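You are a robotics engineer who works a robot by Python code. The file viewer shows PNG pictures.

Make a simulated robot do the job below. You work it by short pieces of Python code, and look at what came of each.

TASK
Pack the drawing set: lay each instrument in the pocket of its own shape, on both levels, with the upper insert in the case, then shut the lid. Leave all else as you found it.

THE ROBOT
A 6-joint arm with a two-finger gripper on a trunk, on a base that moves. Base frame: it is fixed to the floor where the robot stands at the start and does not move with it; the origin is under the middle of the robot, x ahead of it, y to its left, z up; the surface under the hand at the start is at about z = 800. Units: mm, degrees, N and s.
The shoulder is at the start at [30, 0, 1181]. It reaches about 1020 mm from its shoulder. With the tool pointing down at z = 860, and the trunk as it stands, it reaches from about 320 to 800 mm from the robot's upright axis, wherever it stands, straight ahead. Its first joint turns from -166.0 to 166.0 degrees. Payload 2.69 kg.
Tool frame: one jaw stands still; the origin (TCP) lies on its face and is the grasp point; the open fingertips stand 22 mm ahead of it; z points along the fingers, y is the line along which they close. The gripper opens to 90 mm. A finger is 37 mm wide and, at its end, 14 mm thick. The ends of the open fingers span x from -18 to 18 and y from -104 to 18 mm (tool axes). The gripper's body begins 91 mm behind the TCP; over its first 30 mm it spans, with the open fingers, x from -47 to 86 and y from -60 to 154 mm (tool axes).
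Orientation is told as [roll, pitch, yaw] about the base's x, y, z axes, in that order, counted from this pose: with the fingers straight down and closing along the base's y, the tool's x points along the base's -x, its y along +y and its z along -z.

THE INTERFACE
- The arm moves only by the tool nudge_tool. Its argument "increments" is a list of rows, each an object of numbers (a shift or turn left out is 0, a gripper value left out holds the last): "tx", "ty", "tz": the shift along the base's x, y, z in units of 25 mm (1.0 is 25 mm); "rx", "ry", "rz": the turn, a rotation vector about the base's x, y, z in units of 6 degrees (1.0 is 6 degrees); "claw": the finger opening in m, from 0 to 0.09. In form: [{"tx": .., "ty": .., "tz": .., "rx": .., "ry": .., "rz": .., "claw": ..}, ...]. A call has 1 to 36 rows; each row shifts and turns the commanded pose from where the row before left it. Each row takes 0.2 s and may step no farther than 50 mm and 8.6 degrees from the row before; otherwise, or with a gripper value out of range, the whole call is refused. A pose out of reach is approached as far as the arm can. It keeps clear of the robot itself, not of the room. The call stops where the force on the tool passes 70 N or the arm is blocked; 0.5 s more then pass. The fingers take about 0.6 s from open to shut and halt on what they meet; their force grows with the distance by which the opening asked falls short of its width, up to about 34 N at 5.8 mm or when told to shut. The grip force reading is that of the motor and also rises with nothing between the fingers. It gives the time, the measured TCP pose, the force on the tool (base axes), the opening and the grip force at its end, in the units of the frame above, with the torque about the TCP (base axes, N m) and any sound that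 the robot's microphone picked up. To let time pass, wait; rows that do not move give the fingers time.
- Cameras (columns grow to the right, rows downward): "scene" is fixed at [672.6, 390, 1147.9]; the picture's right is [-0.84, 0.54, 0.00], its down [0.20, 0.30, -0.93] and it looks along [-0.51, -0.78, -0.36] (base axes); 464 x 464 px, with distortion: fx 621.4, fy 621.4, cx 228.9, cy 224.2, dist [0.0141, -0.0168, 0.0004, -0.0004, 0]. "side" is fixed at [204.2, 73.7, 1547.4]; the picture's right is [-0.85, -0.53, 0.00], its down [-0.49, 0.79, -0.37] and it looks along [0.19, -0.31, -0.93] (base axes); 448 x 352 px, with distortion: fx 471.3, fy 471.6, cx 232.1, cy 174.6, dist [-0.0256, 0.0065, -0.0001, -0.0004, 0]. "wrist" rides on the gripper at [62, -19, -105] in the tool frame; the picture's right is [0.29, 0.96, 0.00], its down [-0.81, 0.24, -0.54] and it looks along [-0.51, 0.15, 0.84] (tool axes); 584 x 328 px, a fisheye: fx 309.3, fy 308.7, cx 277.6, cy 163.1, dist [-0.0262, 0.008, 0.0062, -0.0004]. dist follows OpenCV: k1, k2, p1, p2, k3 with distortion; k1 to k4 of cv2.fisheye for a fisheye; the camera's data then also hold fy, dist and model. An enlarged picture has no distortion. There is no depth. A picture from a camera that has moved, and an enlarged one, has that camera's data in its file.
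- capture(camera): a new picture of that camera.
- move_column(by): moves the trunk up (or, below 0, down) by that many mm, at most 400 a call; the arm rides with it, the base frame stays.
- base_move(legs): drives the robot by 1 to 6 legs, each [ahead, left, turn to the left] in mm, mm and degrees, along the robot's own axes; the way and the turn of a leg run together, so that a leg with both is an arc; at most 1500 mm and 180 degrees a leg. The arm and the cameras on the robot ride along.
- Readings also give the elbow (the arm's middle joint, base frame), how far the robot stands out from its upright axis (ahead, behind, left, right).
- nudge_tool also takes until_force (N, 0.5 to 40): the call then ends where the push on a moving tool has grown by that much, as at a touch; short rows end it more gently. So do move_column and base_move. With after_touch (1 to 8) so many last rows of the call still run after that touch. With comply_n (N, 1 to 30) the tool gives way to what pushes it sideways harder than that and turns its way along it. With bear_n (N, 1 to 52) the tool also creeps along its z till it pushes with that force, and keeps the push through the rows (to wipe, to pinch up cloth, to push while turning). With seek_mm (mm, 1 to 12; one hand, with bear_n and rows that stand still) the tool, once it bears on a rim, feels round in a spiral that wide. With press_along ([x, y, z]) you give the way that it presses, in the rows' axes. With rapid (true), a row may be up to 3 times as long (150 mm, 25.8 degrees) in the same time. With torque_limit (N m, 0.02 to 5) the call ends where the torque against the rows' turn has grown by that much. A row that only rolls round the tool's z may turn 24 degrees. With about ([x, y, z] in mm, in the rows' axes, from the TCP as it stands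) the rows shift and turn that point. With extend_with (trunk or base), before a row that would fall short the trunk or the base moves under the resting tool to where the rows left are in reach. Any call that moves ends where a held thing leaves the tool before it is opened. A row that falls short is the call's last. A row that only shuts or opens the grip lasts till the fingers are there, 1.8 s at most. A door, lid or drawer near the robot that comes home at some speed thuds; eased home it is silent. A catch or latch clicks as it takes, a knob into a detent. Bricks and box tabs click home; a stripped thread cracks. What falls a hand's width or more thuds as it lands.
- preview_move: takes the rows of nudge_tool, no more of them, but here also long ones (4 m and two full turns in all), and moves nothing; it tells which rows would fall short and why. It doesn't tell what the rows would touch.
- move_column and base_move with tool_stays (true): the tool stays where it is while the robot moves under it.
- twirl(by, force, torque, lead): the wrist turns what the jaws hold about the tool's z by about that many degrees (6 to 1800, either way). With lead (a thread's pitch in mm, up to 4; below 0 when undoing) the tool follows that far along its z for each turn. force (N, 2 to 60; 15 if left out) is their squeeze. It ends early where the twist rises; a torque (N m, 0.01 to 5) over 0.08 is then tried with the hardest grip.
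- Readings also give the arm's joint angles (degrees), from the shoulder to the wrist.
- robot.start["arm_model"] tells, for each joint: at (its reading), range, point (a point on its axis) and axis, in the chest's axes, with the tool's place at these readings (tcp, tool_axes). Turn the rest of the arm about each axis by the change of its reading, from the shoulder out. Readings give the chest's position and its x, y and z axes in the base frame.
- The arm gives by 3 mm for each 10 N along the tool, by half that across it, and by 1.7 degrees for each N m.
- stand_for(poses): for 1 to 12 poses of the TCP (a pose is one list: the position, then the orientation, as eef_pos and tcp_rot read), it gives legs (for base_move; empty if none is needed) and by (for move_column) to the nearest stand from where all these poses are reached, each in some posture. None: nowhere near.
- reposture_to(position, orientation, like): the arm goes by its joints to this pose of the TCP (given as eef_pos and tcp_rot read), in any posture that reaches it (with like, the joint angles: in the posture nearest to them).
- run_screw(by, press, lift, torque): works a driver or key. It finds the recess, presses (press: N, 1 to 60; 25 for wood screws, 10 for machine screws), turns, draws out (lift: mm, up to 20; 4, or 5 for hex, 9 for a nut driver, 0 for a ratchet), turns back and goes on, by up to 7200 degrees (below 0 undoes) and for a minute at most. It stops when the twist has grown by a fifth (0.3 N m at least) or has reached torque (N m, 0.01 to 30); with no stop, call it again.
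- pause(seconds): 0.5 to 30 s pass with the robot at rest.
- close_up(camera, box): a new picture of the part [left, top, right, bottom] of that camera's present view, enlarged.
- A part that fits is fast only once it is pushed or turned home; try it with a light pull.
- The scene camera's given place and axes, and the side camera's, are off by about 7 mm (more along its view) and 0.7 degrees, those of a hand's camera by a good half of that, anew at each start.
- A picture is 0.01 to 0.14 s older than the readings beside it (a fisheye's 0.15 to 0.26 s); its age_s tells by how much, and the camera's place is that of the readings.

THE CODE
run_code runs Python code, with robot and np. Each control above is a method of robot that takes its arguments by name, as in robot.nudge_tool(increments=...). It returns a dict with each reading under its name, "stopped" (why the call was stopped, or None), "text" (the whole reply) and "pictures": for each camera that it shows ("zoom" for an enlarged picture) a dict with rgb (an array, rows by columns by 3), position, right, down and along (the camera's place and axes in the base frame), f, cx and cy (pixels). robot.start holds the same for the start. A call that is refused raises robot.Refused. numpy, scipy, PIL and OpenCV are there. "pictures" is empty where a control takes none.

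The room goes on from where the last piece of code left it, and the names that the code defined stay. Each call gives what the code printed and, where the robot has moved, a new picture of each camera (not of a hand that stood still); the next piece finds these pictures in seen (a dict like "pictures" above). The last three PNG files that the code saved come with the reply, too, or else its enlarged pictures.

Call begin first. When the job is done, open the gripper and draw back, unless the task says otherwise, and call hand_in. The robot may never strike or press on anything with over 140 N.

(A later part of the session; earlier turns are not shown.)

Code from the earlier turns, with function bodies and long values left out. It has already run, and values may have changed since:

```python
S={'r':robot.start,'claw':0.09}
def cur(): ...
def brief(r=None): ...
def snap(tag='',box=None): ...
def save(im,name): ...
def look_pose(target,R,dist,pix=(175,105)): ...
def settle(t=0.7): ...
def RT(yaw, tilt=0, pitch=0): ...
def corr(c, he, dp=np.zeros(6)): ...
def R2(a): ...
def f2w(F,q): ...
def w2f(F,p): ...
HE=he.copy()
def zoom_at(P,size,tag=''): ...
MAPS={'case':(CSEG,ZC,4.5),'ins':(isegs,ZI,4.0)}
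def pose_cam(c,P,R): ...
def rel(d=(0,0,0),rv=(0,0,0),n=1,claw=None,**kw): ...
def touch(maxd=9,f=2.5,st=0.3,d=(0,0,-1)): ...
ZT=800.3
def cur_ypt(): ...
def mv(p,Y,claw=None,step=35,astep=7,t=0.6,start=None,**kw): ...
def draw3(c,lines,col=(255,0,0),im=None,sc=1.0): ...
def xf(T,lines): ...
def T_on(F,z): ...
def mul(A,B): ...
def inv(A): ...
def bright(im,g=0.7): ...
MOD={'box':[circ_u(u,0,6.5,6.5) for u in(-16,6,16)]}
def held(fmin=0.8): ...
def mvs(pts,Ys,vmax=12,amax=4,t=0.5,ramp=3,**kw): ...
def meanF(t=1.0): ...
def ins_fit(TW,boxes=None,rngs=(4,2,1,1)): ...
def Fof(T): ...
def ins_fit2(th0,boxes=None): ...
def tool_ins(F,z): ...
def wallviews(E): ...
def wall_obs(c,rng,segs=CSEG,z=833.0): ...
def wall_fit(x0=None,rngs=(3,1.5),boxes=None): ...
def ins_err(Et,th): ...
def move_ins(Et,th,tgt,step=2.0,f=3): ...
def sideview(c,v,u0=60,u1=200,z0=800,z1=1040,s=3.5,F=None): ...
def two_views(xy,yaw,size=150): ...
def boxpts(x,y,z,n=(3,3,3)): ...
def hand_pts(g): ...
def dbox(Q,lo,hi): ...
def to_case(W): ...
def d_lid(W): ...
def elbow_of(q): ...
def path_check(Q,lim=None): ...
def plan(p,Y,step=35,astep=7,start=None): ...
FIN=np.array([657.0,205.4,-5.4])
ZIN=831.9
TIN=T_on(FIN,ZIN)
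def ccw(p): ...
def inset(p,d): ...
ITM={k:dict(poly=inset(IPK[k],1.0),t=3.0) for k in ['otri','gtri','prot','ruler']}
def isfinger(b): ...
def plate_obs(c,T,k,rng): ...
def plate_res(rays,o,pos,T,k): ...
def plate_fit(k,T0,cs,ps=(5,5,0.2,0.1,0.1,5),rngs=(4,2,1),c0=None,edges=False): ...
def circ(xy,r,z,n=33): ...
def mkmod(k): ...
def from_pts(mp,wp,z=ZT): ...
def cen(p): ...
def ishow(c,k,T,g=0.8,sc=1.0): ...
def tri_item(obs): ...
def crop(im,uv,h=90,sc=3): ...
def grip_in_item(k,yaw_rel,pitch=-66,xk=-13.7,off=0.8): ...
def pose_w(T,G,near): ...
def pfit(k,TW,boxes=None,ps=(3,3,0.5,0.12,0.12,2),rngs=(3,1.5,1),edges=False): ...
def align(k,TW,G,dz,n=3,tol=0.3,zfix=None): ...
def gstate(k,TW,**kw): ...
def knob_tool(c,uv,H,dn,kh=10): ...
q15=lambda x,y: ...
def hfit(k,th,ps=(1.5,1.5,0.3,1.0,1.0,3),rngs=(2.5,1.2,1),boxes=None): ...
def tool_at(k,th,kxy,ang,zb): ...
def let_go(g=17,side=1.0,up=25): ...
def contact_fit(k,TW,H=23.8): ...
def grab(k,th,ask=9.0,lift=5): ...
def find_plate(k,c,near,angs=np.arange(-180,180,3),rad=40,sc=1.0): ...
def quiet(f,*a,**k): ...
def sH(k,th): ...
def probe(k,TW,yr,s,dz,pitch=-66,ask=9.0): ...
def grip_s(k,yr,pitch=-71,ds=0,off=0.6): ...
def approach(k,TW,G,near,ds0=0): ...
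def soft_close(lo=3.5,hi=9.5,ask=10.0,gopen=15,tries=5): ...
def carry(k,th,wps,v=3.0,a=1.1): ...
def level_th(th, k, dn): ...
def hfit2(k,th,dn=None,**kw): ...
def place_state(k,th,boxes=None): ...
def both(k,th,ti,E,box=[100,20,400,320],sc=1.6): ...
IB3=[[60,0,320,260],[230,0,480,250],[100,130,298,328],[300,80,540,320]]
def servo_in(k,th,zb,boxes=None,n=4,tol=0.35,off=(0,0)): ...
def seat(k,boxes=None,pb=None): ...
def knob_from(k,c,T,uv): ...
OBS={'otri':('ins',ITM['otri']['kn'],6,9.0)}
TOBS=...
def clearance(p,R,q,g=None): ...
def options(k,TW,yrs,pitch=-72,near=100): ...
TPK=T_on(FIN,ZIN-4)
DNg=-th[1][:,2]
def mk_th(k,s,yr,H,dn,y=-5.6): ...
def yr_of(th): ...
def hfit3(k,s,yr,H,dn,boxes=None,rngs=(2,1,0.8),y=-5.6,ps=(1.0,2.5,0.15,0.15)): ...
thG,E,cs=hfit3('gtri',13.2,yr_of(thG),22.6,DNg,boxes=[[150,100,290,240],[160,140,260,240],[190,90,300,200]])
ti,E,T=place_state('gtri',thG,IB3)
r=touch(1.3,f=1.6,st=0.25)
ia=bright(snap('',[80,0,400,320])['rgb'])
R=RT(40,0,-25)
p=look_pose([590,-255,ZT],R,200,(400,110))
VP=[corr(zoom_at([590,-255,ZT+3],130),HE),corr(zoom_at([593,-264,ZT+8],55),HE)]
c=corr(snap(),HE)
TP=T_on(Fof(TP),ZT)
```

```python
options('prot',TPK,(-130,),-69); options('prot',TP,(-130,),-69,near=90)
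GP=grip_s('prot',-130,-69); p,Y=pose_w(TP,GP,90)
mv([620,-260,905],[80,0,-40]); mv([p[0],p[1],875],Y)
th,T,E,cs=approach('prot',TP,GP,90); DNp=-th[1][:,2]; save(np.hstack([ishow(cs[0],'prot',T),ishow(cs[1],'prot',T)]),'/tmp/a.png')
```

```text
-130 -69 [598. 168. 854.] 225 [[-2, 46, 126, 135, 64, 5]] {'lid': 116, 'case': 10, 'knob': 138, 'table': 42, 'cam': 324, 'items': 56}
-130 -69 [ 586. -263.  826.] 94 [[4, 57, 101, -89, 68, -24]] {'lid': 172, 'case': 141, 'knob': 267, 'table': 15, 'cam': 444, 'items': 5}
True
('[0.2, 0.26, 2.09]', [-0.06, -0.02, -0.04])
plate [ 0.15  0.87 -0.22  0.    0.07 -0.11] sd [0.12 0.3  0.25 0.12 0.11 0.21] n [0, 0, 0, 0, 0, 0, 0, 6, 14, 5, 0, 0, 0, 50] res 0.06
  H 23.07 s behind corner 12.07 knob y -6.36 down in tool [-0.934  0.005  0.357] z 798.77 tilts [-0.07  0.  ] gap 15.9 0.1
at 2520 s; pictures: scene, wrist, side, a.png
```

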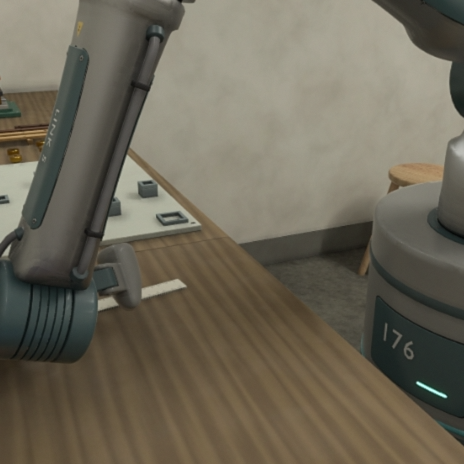

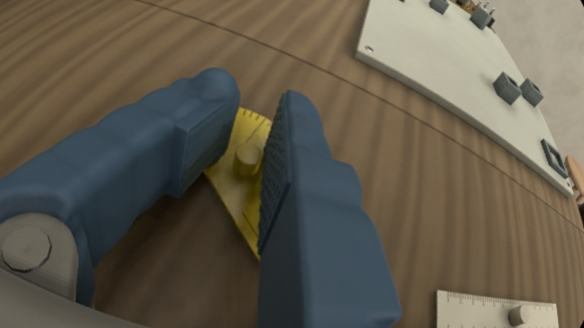

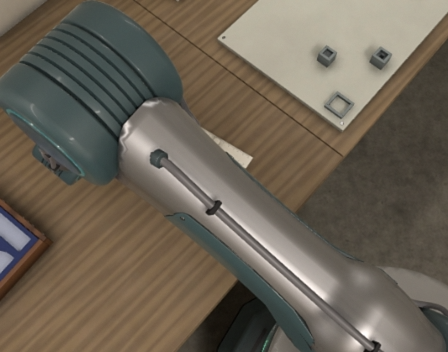

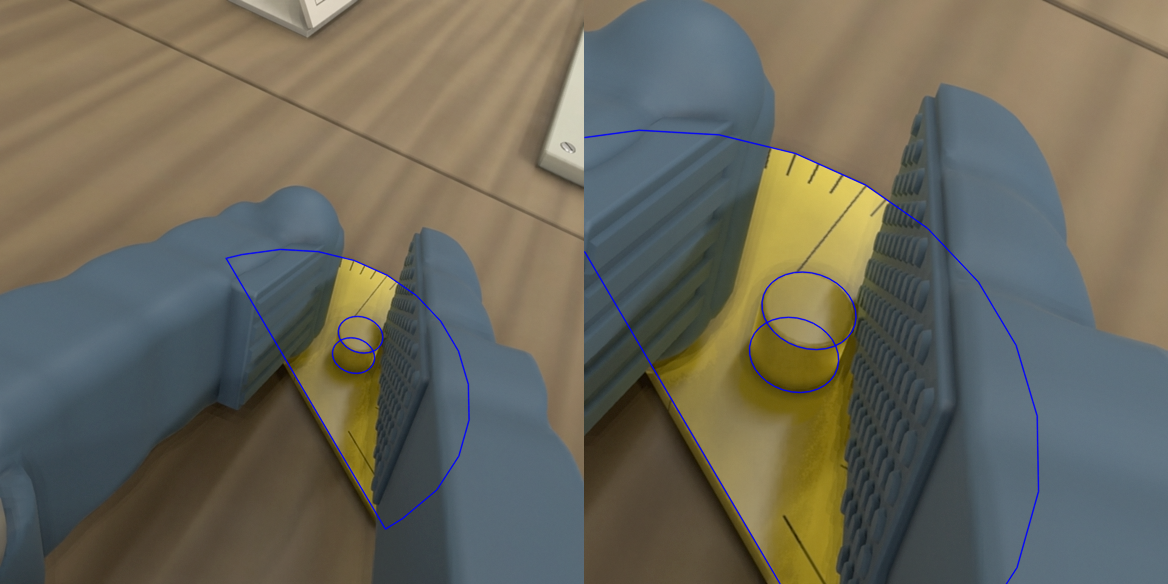

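```python
def fix_s(k,th,T,s0,H0):
    for i in range(3):
        s,H,y=sH(k,th)
        if abs(s-s0)<0.7 and -7.8<y<-5.4: break
        R=cur()[1]; lam=R[:,2].copy(); lam[2]=0; lam/=np.linalg.norm(lam)
        rel((0,0,2.5),n=2); rel(lam*(s0-s)+R[:,1]*(y+6.5),n=2); settle(0.5); touch(5,f=1.6,st=0.25); settle()
        th,T,E,cs=contact_fit(k,T,H0)
    return th,T
th,T=fix_s('prot',th,T,13.4,23.0); DNp=-th[1][:,2]; s,H,y=sH('prot',th); assert abs(s-13.4)<1.1
soft_close(lo=3,hi=9); r=rel((0,0,5.5),n=4); S['stop']=r['stopped']; settle(); held()
thP,E,cs=hfit3('prot',s,yr_of(th),H,DNp); a0=Fof(mul(E,thP))[2]; ia=ishow(cs[1],'prot',mul(E,thP))
aend=FIN[2]-360
w=[tool_at('prot',thP,xy,an,z) for xy,an,z in [((510,-175),a0-10,ZT+6),((430,-95),a0-45,ZT+6),((420,-85),a0-120,ZT+6),((425,-30),a0-170,ZT+7),((470,60),aend+10,ZT+7),((500,110),aend,ZT+12)]]
Ys=[x[1] for x in w]
for i in range(len(Ys)): Ys[i][0]=cur_ypt()[0]+[-10,-45,-120,-170,aend+10-a0,aend-a0][i]+((Ys[i][0]-cur_ypt()[0]-[-10,-45,-120,-170,aend+10-a0,aend-a0][i]+180)%360-180)
print(np.round(Ys,1).tolist())
mvs([x[0] for x in w],Ys,vmax=3.2,amax=1.3); held(); brief()
thP,E,cs=hfit3('prot',s,yr_of(thP),H,DNp); save(np.hstack([ia,ishow(cs[1],'prot',mul(E,thP))]),'/tmp/a.png')
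```

```text
plate [ 0.31  1.13 -0.14  0.    0.04 -0.1 ] sd [0.11 0.3  0.26 0.12 0.11 0.21] n [0, 0, 0, 0, 0, 0, 0, 6, 13, 4, 0, 0, 0, 50] res 0.05
  H 23.14 s behind corner 13.61 knob y -6.77 down in tool [-0.934  0.004  0.357] z 799.62 tilts [-0.04  0.  ] gap 15.9 0.0
  ask 10.0 gap 10.6 f 6.2
s,yr,H,y [  13.82 -133.18   23.21   -5.49] sd [0.15 0.23 0.14 0.11] n [0, 0, 0, 0, 0, 0, 0, 6, 11, 0, 0, 0, 0, 48] edge res [-0.04, -0.05, -0.02] gap 10.6 5.7
[[83.3, -0.7, -69.1], [48.3, -0.7, -69.1], [-26.7, -0.7, -69.1], [-76.7, -0.7, -69.1], [-129.2, -0.7, -69.1], [-139.2, -0.7, -69.1]]
t 2579.8 pos [500.8, 106.2, 840.6] rot [-1.3, 69.0, -139.0] F [0.4, -0.8, -0.3] T [-0.07, 0.01, 0.04] gap 10.6 gf 5.9 stop None
s,yr,H,y [  14.06 -132.53   23.17   -5.59] sd [0.16 0.21 0.15 0.13] n [0, 0, 0, 0, 0, 0, 0, 6, 12, 0, 0, 0, 0, 24] edge res [-0.05, -0.0, 0.01] gap 10.6 5.9
at 2580 s; pictures: scene, wrist, side, a.png
```

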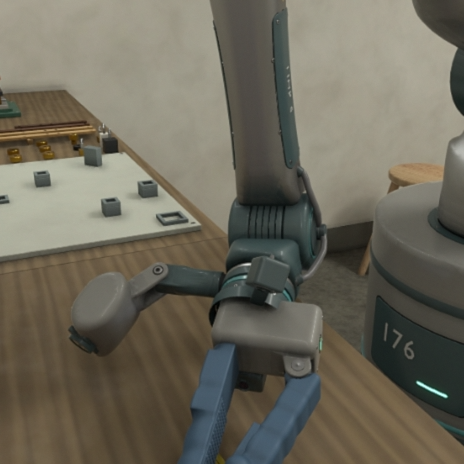

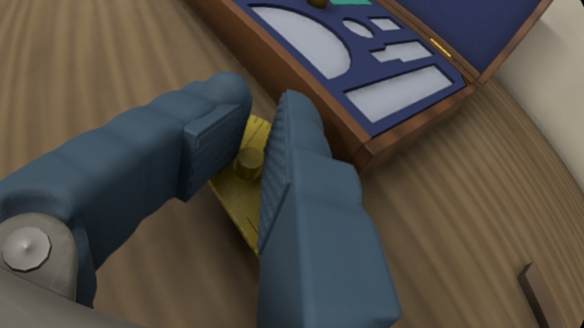

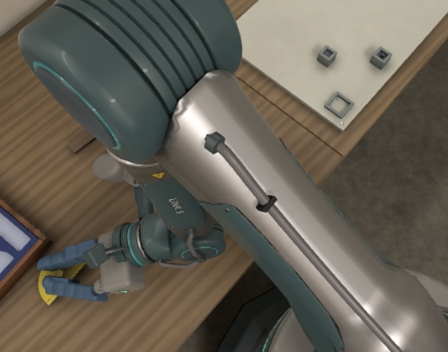

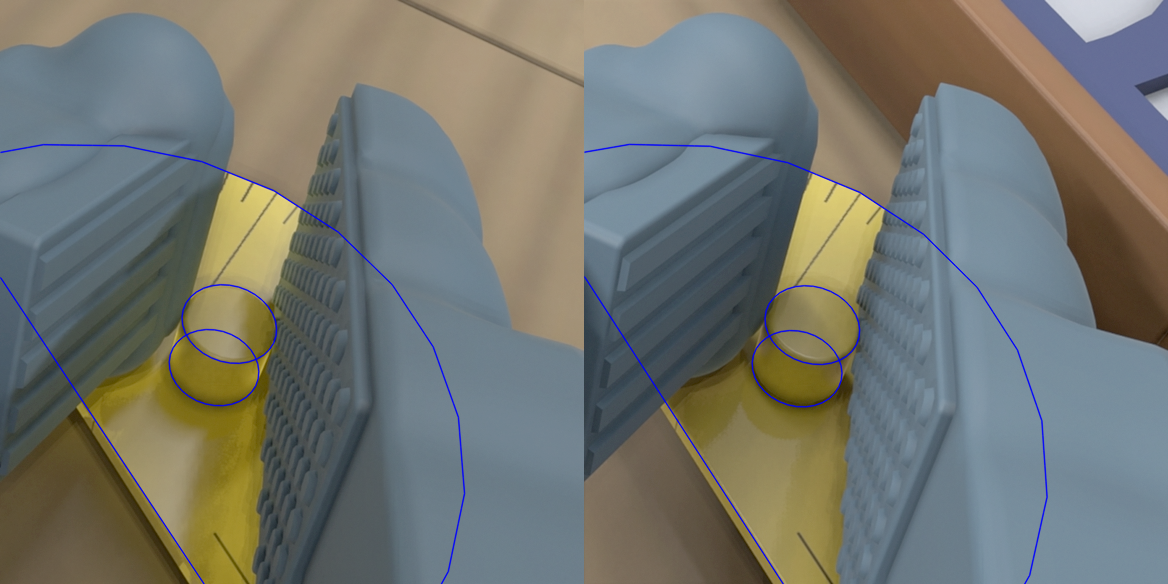

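```python
kw=f2w(FIN,ITM['prot']['kn'])
w=[tool_at('prot',thP,xy,FIN[2],z) for xy,z in [((510,135),ZIN+6),(kw+[-6,-3],ZIN+6),(kw,ZIN+4)]]
mvs([x[0] for x in w],[x[1] for x in w],vmax=3.2,amax=1.1); held(); brief()
HBX=[[180,90,300,210],[170,150,290,270],[90,0,370,280]]
thP,E,cs=hfit3('prot',13.9,yr_of(thP),23.2,DNp,boxes=HBX)
ti,E,T=servo_in('prot',thP,1.2,IB3)
thP,E,cs=hfit3('prot',13.9,yr_of(thP),23.2,DNp,boxes=HBX); ti,E,T=place_state('prot',thP,IB3)
save(both('prot',thP,ti,E,box=[160,90,330,260]),'/tmp/a.png')
```

```text
t 2589.9 pos [599.3, 169.2, 861.4] rot [0.0, 69.0, -138.5] F [0.1, 0.0, 0.1] T [-0.01, -0.03, 0.01] gap 10.6 gf 5.7 stop None
s,yr,H,y [  14.   -132.38   23.2    -5.62] sd [0.16 0.19 0.14 0.13] n [0, 0, 0, 0, 0, 0, 0, 6, 12, 0, 0, 0, 0, 51] edge res [-0.06, 0.0, 0.04] gap 10.6 5.7
  err [2.53 0.68 2.39] rv [0.26 0.01 0.96]
  err [-0.46  0.01 -0.51] rv [ 0.29 -0.08 -0.11]
  err [-0.01 -0.61  0.17] rv [ 0.29 -0.08 -0.11]
  err [-0.03 -0.59  0.16] rv [ 0.29 -0.08 -0.12]
  err [0.08 0.38 0.01] rv [ 0.29 -0.1  -0.11]
s,yr,H,y [  14.   -132.37   23.2    -5.6 ] sd [0.16 0.2  0.14 0.13] n [0, 0, 0, 0, 0, 0, 0, 6, 12, 0, 0, 0, 0, 54] edge res [-0.07, -0.01, 0.02] gap 10.6 6.4
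loc2 [ 0.51 -0.73 -0.13  0.02  0.05 -0.32] sd [0.07 0.09 0.07 0.03 0.03 0.04] n 570 res 0.14
  ERR uv [0.09 0.37] ang 0.11 bottom 1.21 tilts [-0.1  -0.29] worst corner 0.43
at 2596 s; pictures: scene, wrist, side, a.png
```

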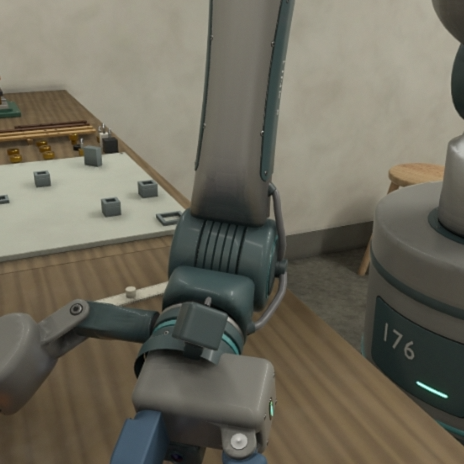

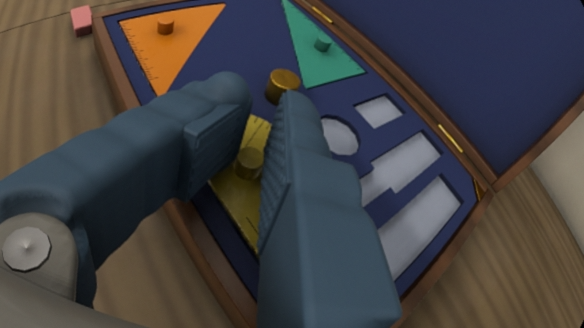

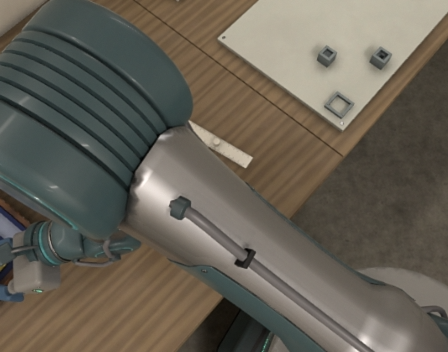

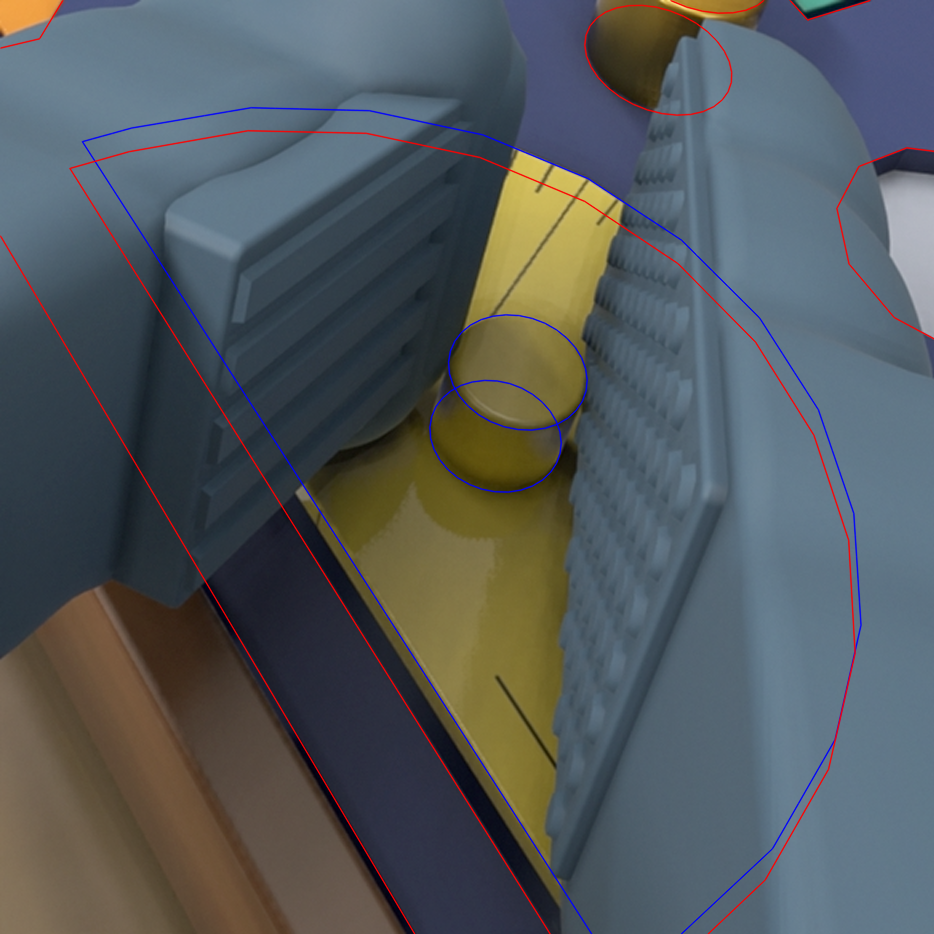

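```python
r=touch(5.5,f=1.6,st=0.25); S['stop']=r['stopped']; print(r['stopped']); settle(); print(meanF())
thP,E,cs=hfit3('prot',13.9,yr_of(thP),23.2,DNp,boxes=HBX); ti,E,T=place_state('prot',thP,IB3)
zb=(T[1]@[*ITM['prot']['kn'],0]+T[0])[2]; assert zb<-2.2
let_go(16,0.8,25); OBS['prot']=('ins',ITM['prot']['kn'],6,9.0)
seat('prot'); seat('gtri',pb=[[250,0,400,150],[200,0,450,250]])
save(np.hstack([bright(snap('',[80,0,400,320])['rgb']),bright(snap('',[260,0,400,140])['rgb'])]),'/tmp/a.png')
```

```text
None
('[-0.08, -0.14, -0.12]', [0.02, -0.02, 0.01])
s,yr,H,y [  13.89 -132.14   23.27   -5.5 ] sd [0.16 0.16 0.14 0.11] n [0, 0, 0, 0, 0, 0, 0, 6, 12, 0, 0, 0, 0, 50] edge res [-0.14, -0.05, -0.01] gap 10.6 5.8
loc2 [ 1.22 -2.17  0.88  0.04  0.01 -0.24] sd [0.06 0.07 0.07 0.03 0.02 0.03] n 605 res 0.13
  ERR uv [ 0.14 -0.32] ang -0.13 bottom -3.74 tilts [-0.09 -0.29] worst corner 0.39
t 2603.4 pos [596.5, 168.1, 853.6] rot [-0.5, 69.3, -138.0] F [-0.7, 0.5, -0.2] T [-0.02, -0.01, 0.03] gap 16.2 gf 0.1 stop None
plate [ 0.42  0.6  -0.54 -0.11  0.05 -0.07] sd [0.23 0.21 0.74 0.54 0.49 0.18] n [0, 0, 0, 0, 0, 0, 0, 18, 23, 5, 0, 0, 0, 114, 4] res 0.05
prot shift [0.41 0.58] ang -0.07 corner bottoms [-4.62 -4.45]
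plate [ 2.65  2.12 -1.44 -0.45 -0.89 -0.31] sd [0.34 0.25 0.32 0.11 0.18 0.08] n [67, 0, 48, 97] res 0.08
gtri shift [2.77 2.06] ang -0.3 corner bottoms [-5.87 -4.83]
at 2607 s; pictures: scene, wrist, side, a.png
```

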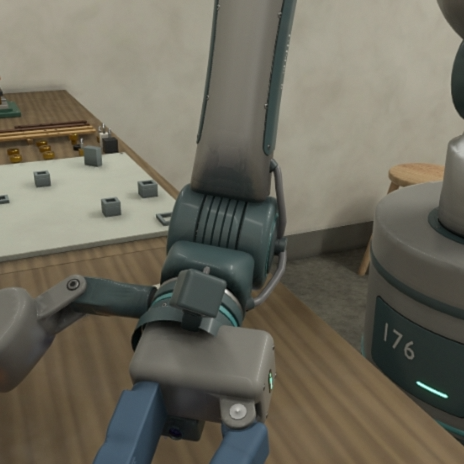

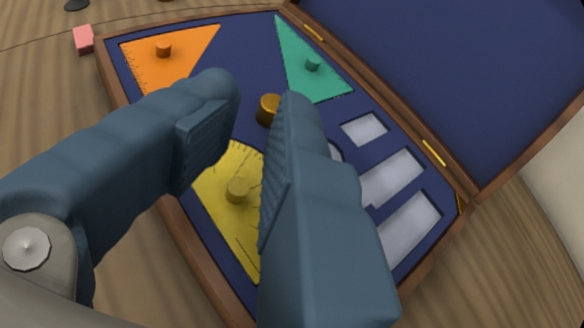

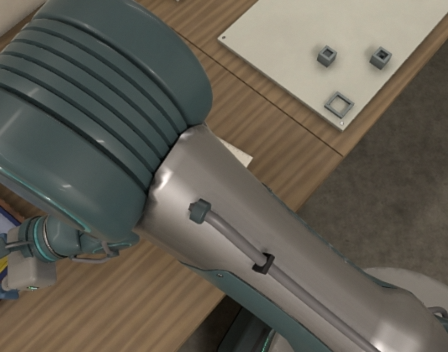

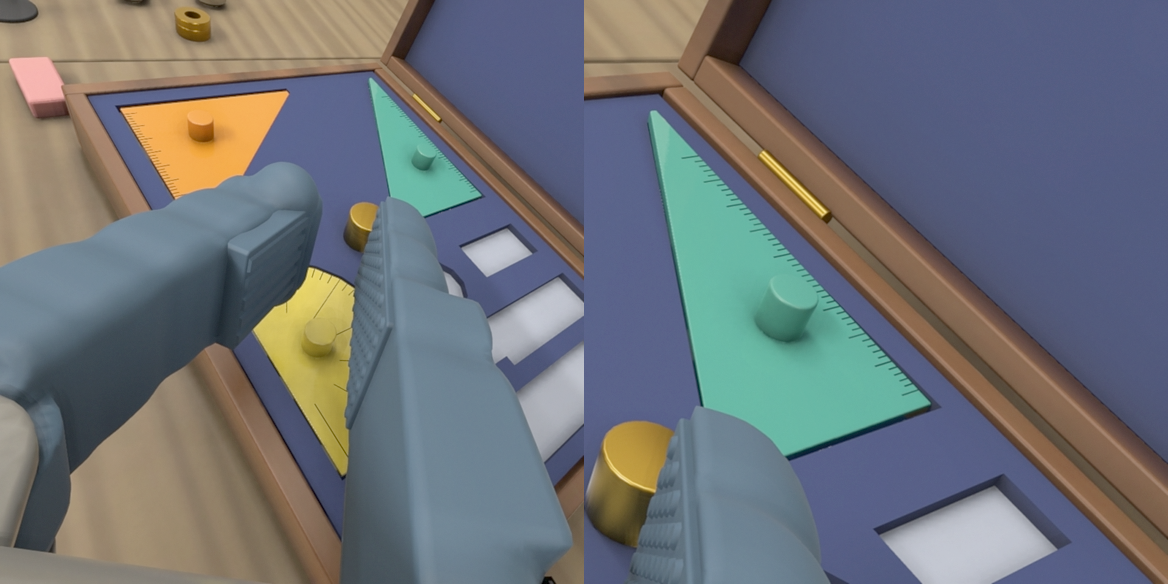

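```python
mv([560,170,915],[-138,0,-60]); mv([520,190,960],[-60,0,-30]); mv([540,230,960],[60,0,-25]); mv([660,300,915],[125,0,-45])
ti,E,cs=ins_fit(TIN,boxes=IB3,rngs=(3,1.5,1)); W=mul(E,ti); print(Fof(W))
def pz(uv,size,E,W,z=0):
    c=pose_cam(zoom_at(W[1]@[*uv,z]+W[0],size),*E); return c
c1=pz((75,105),45,E,W); c2=pz((70,8),45,E,W); c3=pz((55,55),150,E,W)
save(np.hstack([bright(c1['rgb']),bright(c2['rgb']),bright(c3['rgb'])]),'/tmp/a.png')
```

```text
loc2 [-0.21 -1.51 -0.18 -0.01 -0.09 -0.29] sd [0.09 0.17 0.15 0.05 0.04 0.04] n 839 res 0.15
[655.94647584 205.44232187  -5.11422564]
at 2620 s; pictures: scene, wrist, side, a.png
```

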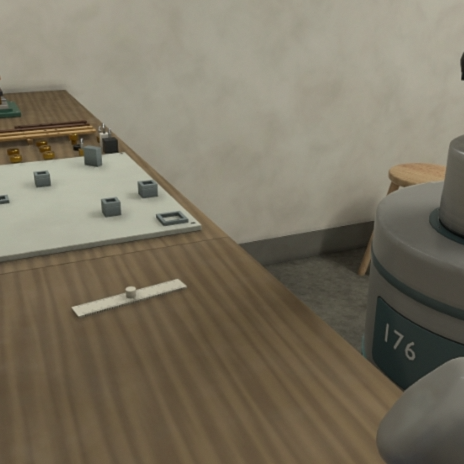

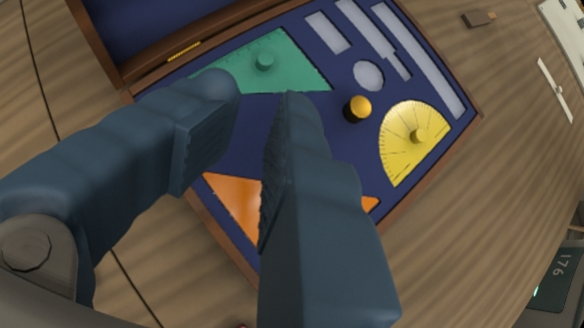

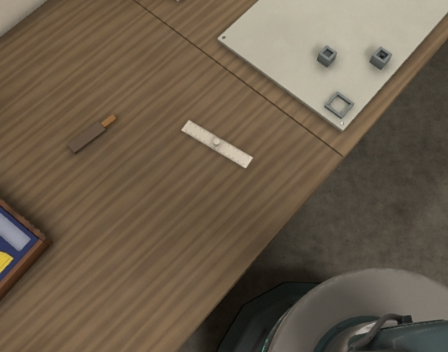

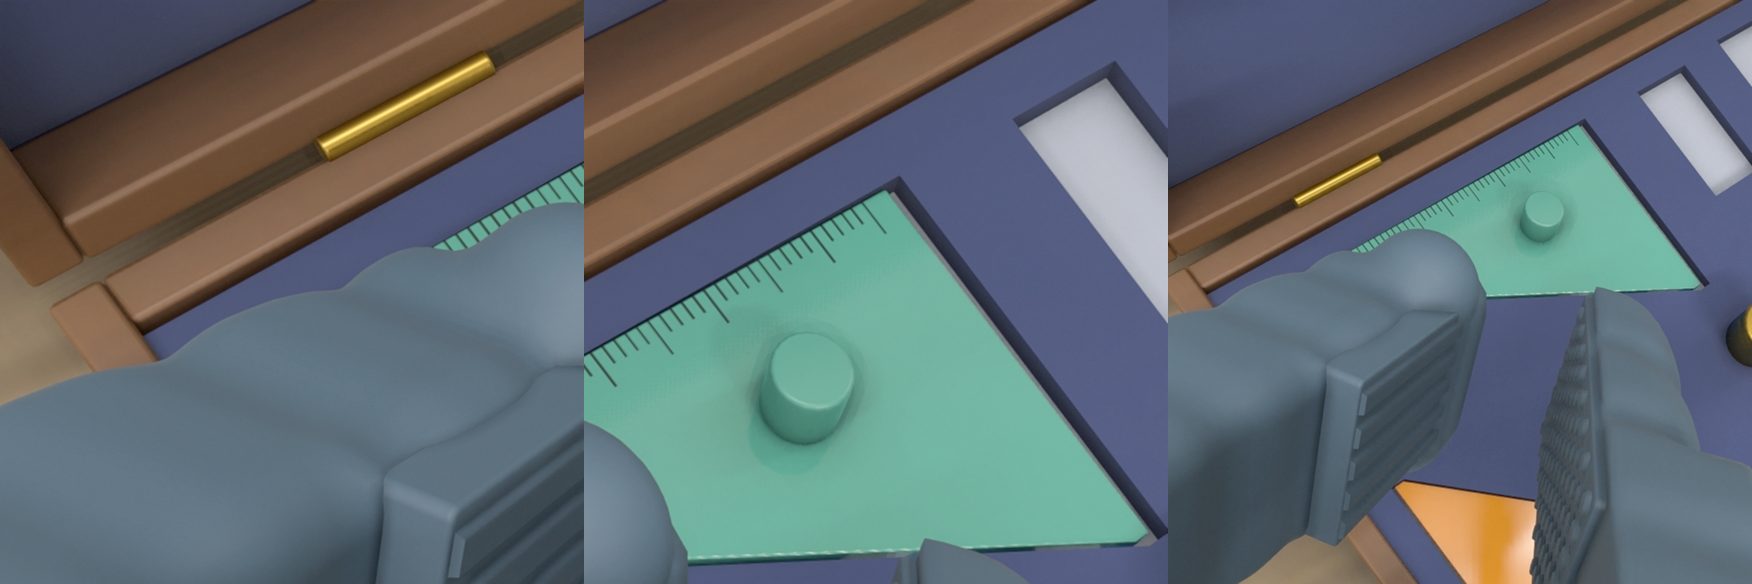

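```python
mv([660,372,905],[128,0,-48])
ti,E,cs=ins_fit(TIN,boxes=[[230,0,480,250],[300,0,584,284],[150,0,350,200]],rngs=(3,1.5,1)); W=mul(E,ti); print(Fof(W))
c1=pz((75,105),40,E,W); c3=pz((55,55),150,E,W)
T=plate_fit('gtri',mul(W,T_on([0,1.5,0],-3)),[c1,c3],ps=(2,2,2,2,2,2),rngs=(3,1.5,1),edges=True); Tr=mul(inv(W),T); print(np.round(np.c_[ITM['gtri']['poly'],np.zeros(5)]@Tr[1].T+Tr[0],2)); print(np.round(ITM['gtri']['poly'],2))
save(np.hstack([bright(c1['rgb']),draw3(dict(c1,rgb=bright(c1['rgb'])),xf(W,MOD['ins'])),bright(c3['rgb'])]),'/tmp/a.png')
```

```text
loc2 [ 0.16 -1.76  0.8  -0.05 -0.03 -0.25] sd [0.12 0.19 0.19 0.05 0.03 0.05] n 930 res 0.16
[655.90729107 205.15374566  -5.15097816]
plate [ 0.52 -0.79 -0.39  1.86 -0.    0.5 ] sd [0.33 0.44 0.61 0.4  0.16 0.25] n [116, 0, 8, 136] res 0.04
   edge offsets [-0.01, None, -0.01, -0.0, None]
[[ 75.63 115.65  -0.76]
 [ 12.82   3.62  -4.39]
 [ 12.85   0.56  -4.49]
 [ 78.62   1.1   -4.48]
 [ 77.67 115.66  -0.76]]
[[ 7.5810e+01  1.1455e+02]
 [ 1.2030e+01  3.0100e+00]
 [ 1.2030e+01 -4.0000e-02]
 [ 7.7810e+01 -8.0000e-02]
 [ 7.7860e+01  1.1455e+02]]
at 2622 s; pictures: scene, wrist, side, a.png
```

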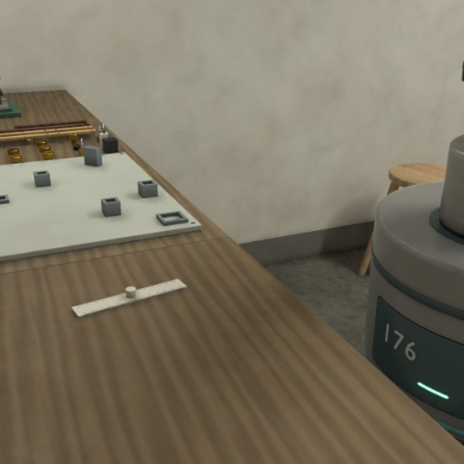

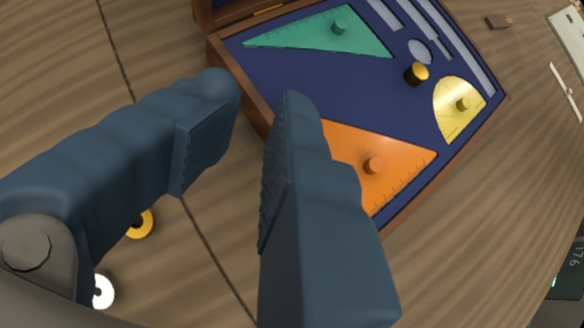

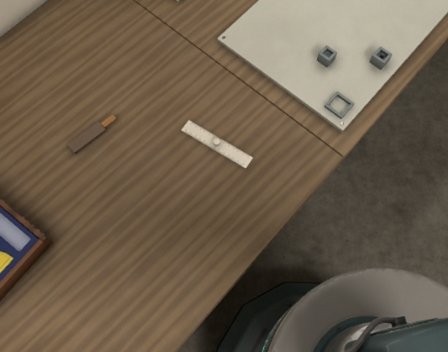

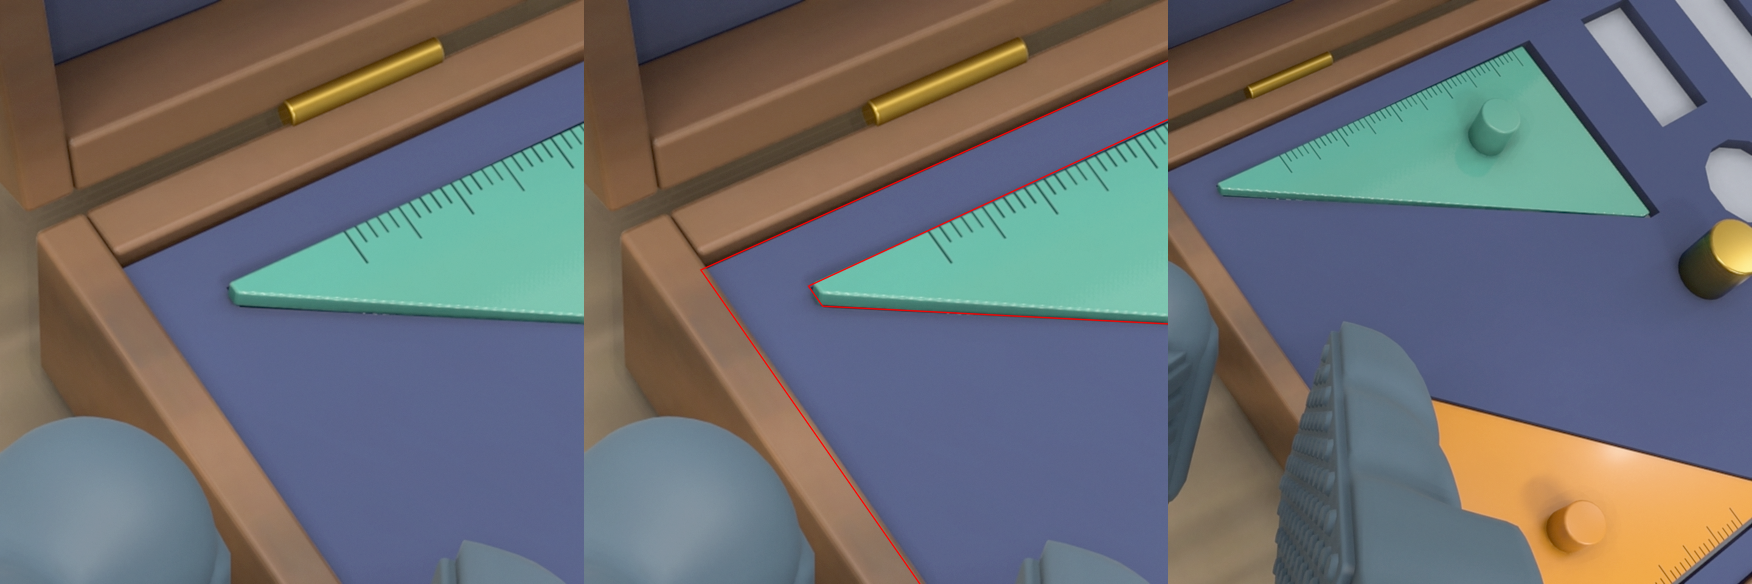

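```python
MAPS.pop('case',None)
COR=np.array([-15.3,3.5,21.4])
def hand_true(boxes=None):
    ti,E,cs=quiet(ins_fit,TIN,boxes=boxes or IB3,rngs=(3,1.5,1)); return mul(TIN,inv(ti))
def top_drag(uv,h,duv,Y=(145,0,-40),f=2.0,n=8):
    R=RT(*Y); p=np.array([*f2w(FIN,uv),ZIN+h])-R@COR
    mv(p+[0,0,22],Y); mv(p+[0,0,3],Y,start=hand_true(),step=6,until_force=3)
    r=touch(7,f=f,st=0.25); settle(); Ht=hand_true(); c=Ht[0]+Ht[1]@COR; print('touch',bool(r['stopped']),np.round(w2f(FIN,c),1),round(c[2]-ZIN,2),meanF()[0])
    if duv is not None:
        d=R2(FIN[2])@np.array(duv,float); r=rel((*d,-0.6),n=n); settle(); Ht=hand_true(); c=Ht[0]+Ht[1]@COR; print('after',np.round(w2f(FIN,c),1),round(c[2]-ZIN,2),meanF()[0])
top_drag(ITM['gtri']['kn']+[0.5,2],10.2,(-0.7,-2.0))
rel((0,0,10),n=5); settle(0.5)
mv([660,372,905],[128,0,-48]); ti,E,cs=ins_fit(TIN,boxes=[[230,0,480,250],[300,0,584,284],[150,0,350,200]],rngs=(3,1.5,1)); W=mul(E,ti)
c1=pz((75,105),40,E,W); c3=pz((55,55),150,E,W); save(np.hstack([bright(c1['rgb']),bright(c3['rgb'])]),'/tmp/a.png')
```

```text
Traceback (most recent call last):
  File "code267", line 7, in top_drag
    mv(p+[0,0,22],Y); mv(p+[0,0,3],Y,start=hand_true(),step=6,until_force=3)
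                      ~~^^^^^^^^^^^^^^^^^^^^^^^^^^^^^^^^^^^^^^^^^^^^^^^^^^^^
  File "code29", line 44, in mv
    rows,Q=plan(p,Y,step,astep,start)
           ~~~~^^^^^^^^^^^^^^^^^^^^^^
  File "code233", line 13, in plan
    rows,Q=_plan(p,Y,step,astep,start); path_check(Q); return rows,Q
                                        ~~~~~~~~~~^^^
  File "code233", line 10, in path_check
    if v.min()<min(lim[k],v[0]-0.5): raise RuntimeError(f'NOT MOVED: too near {k}: {np.round(v).tolist()}')
                                     ^^^^^^^^^^^^^^^^^^^^^^^^^^^^^^^^^^^^^^^^^^^^^^^^^^^^^^^^^^^^^^^^^^^^^^
RuntimeError: NOT MOVED: too near lid: [23.0, 20.0, 17.0, 17.0, 16.0, 15.0, 14.0, 13.0, 12.0]
at 2624 s; pictures: scene, wrist, side, 4533_zoom.png, 4534_zoom.png, 4535_zoom.png
```

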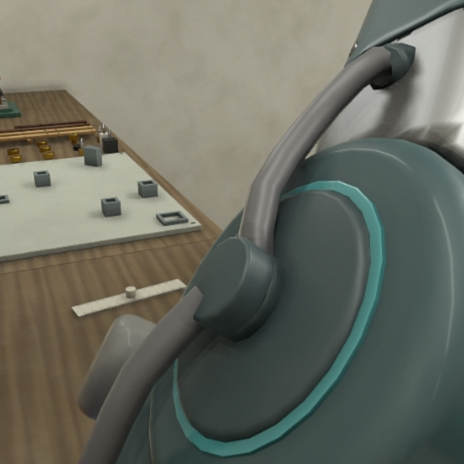

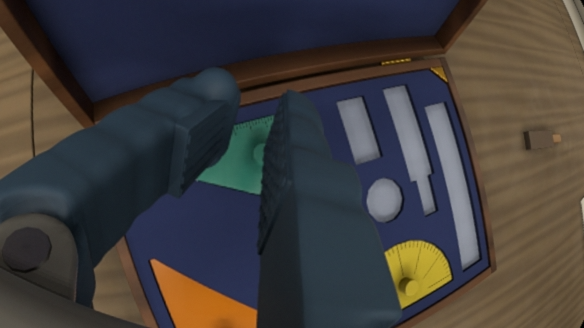

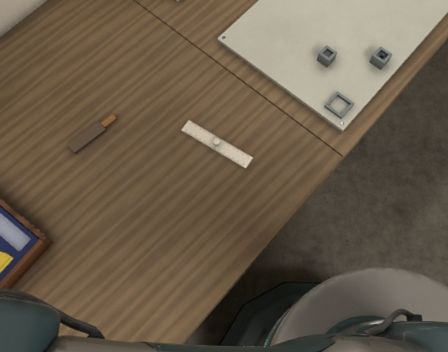

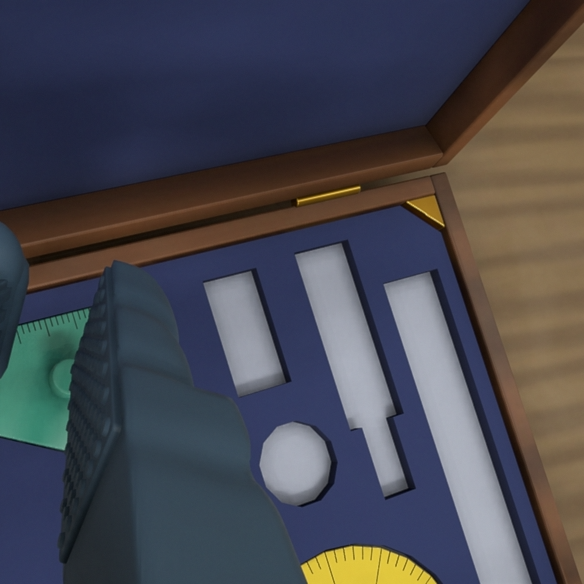

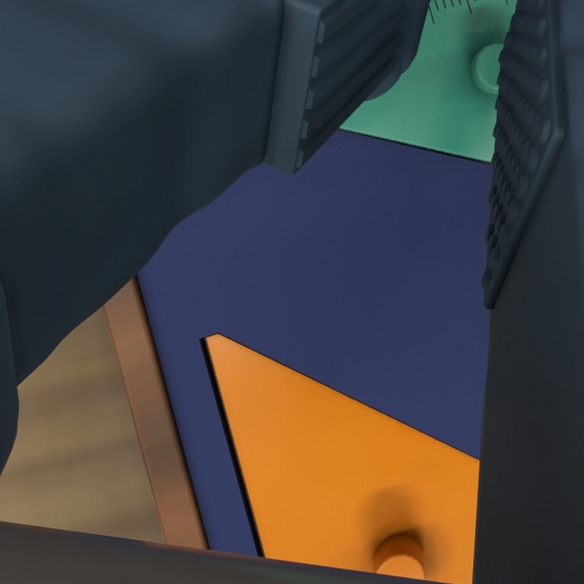

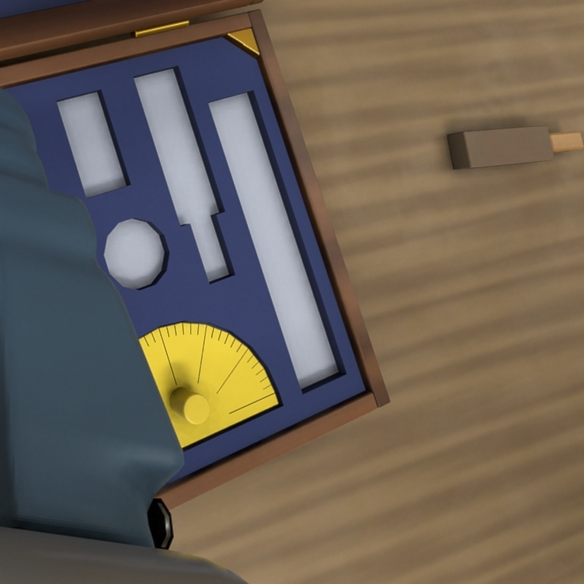

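```python
top_drag(ITM['gtri']['kn']+[0.5,2],10.2,(-0.7,-2.0),Y=(148,0,-58))
rel((0,0,10),n=5); settle(0.5)
mv([660,372,905],[128,0,-48]); ti,E,cs=ins_fit(TIN,boxes=[[230,0,480,250],[300,0,584,284],[150,0,350,200]],rngs=(3,1.5,1)); W=mul(E,ti)
c1=pz((75,105),40,E,W); c3=pz((55,55),150,E,W); save(np.hstack([bright(c1['rgb']),bright(c3['rgb'])]),'/tmp/a.png')
T=plate_fit('gtri',mul(W,T_on([0,0,0],-4)),[c1,c3],ps=(1,1,1,1,1,1),rngs=(2,1,1),edges=True); Tr=mul(inv(W),T); print(np.round(np.c_[ITM['gtri']['poly'],np.zeros(5)]@Tr[1].T+Tr[0],2))
```

```text
touch True [56.7 35.5] 10.9 [0.27, -0.5, 2.26]
after [56.5 34.4] 10.27 [0.09, -0.04, 0.34]
loc2 [-0.83 -2.04 -0.73  0.01 -0.02 -0.33] sd [0.09 0.14 0.13 0.04 0.03 0.04] n 994 res 0.14
plate [ 0.09  0.01 -0.27  0.12 -0.02  0.15] sd [0.25 0.35 0.47 0.35 0.16 0.21] n [133, 1, 7, 109, 2] res 0.03
   edge offsets [-0.01, 0.01, -0.0, -0.01, 0.15]
[[ 75.7  114.62  -4.1 ]
 [ 12.2    2.93  -4.36]
 [ 12.21  -0.13  -4.36]
 [ 77.99   0.    -4.34]
 [ 77.75 114.63  -4.1 ]]
at 2641 s; pictures: scene, wrist, side, a.png
```

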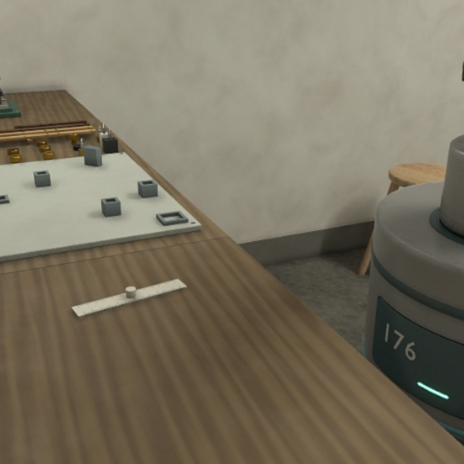

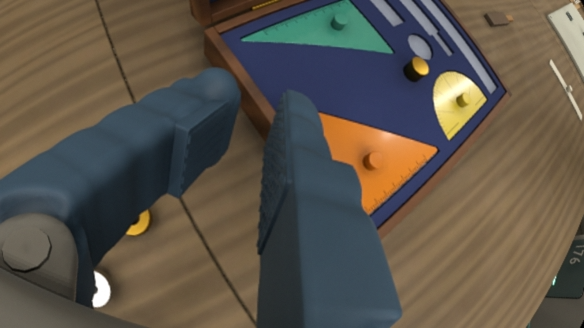

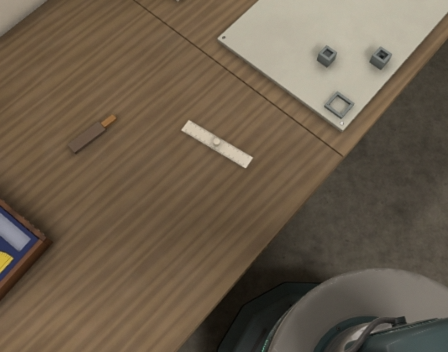

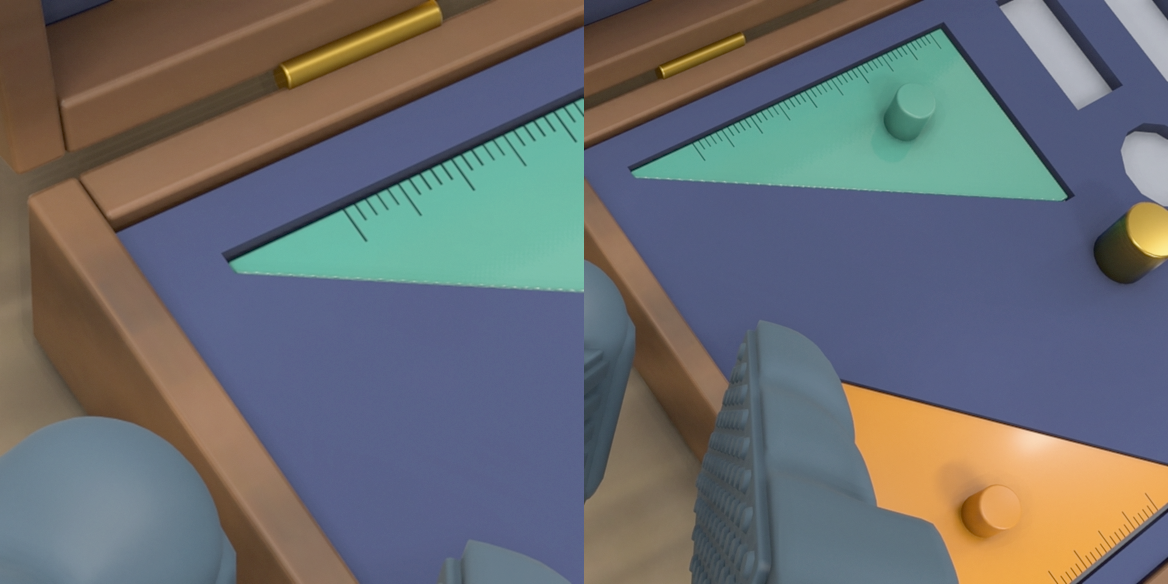

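```python
mv([560,200,930],[100,0,-45]); R=RT(50,0,-25); p=look_pose([417,-213,ZT],R,215,(400,110)); print(p); mv([p[0],p[1],920],[50,0,-25]); mv(p+[0,0,max(0,865-p[2])],[50,0,-25])
VR=[corr(zoom_at([417,-213,ZT+3],170),HE),corr(zoom_at([417,-213,ZT+8],55),HE)]
TR=T_on([*(np.array([417,-213])-R2(182)@ITM['ruler']['kn']),182],ZT)
ia=ishow(VR[0],'ruler',TR)
TR=plate_fit('ruler',TR,VR,ps=(5,5,0.8,0.12,0.12,5),rngs=(6,3,1.5,1),edges=True); print(Fof(TR),TR[0][2])
save(np.hstack([ia,ishow(VR[0],'ruler',TR),ishow(VR[1],'ruler',TR)]),'/tmp/a.png')
```

```text
[ 510.23830054 -229.45345282  865.93983043]
plate [-1.05 -0.86 -1.15  0.01  0.01 -3.13] sd [0.3  0.06 0.29 0.12 0.12 0.04] n [0, 157, 17, 156] res 0.05
   edge offsets [None, -0.03, -0.0, -0.02]
[ 406.91733796 -319.68240077  178.8691883 ] 799.168555331092
at 2649 s; pictures: scene, wrist, side, a.png
```

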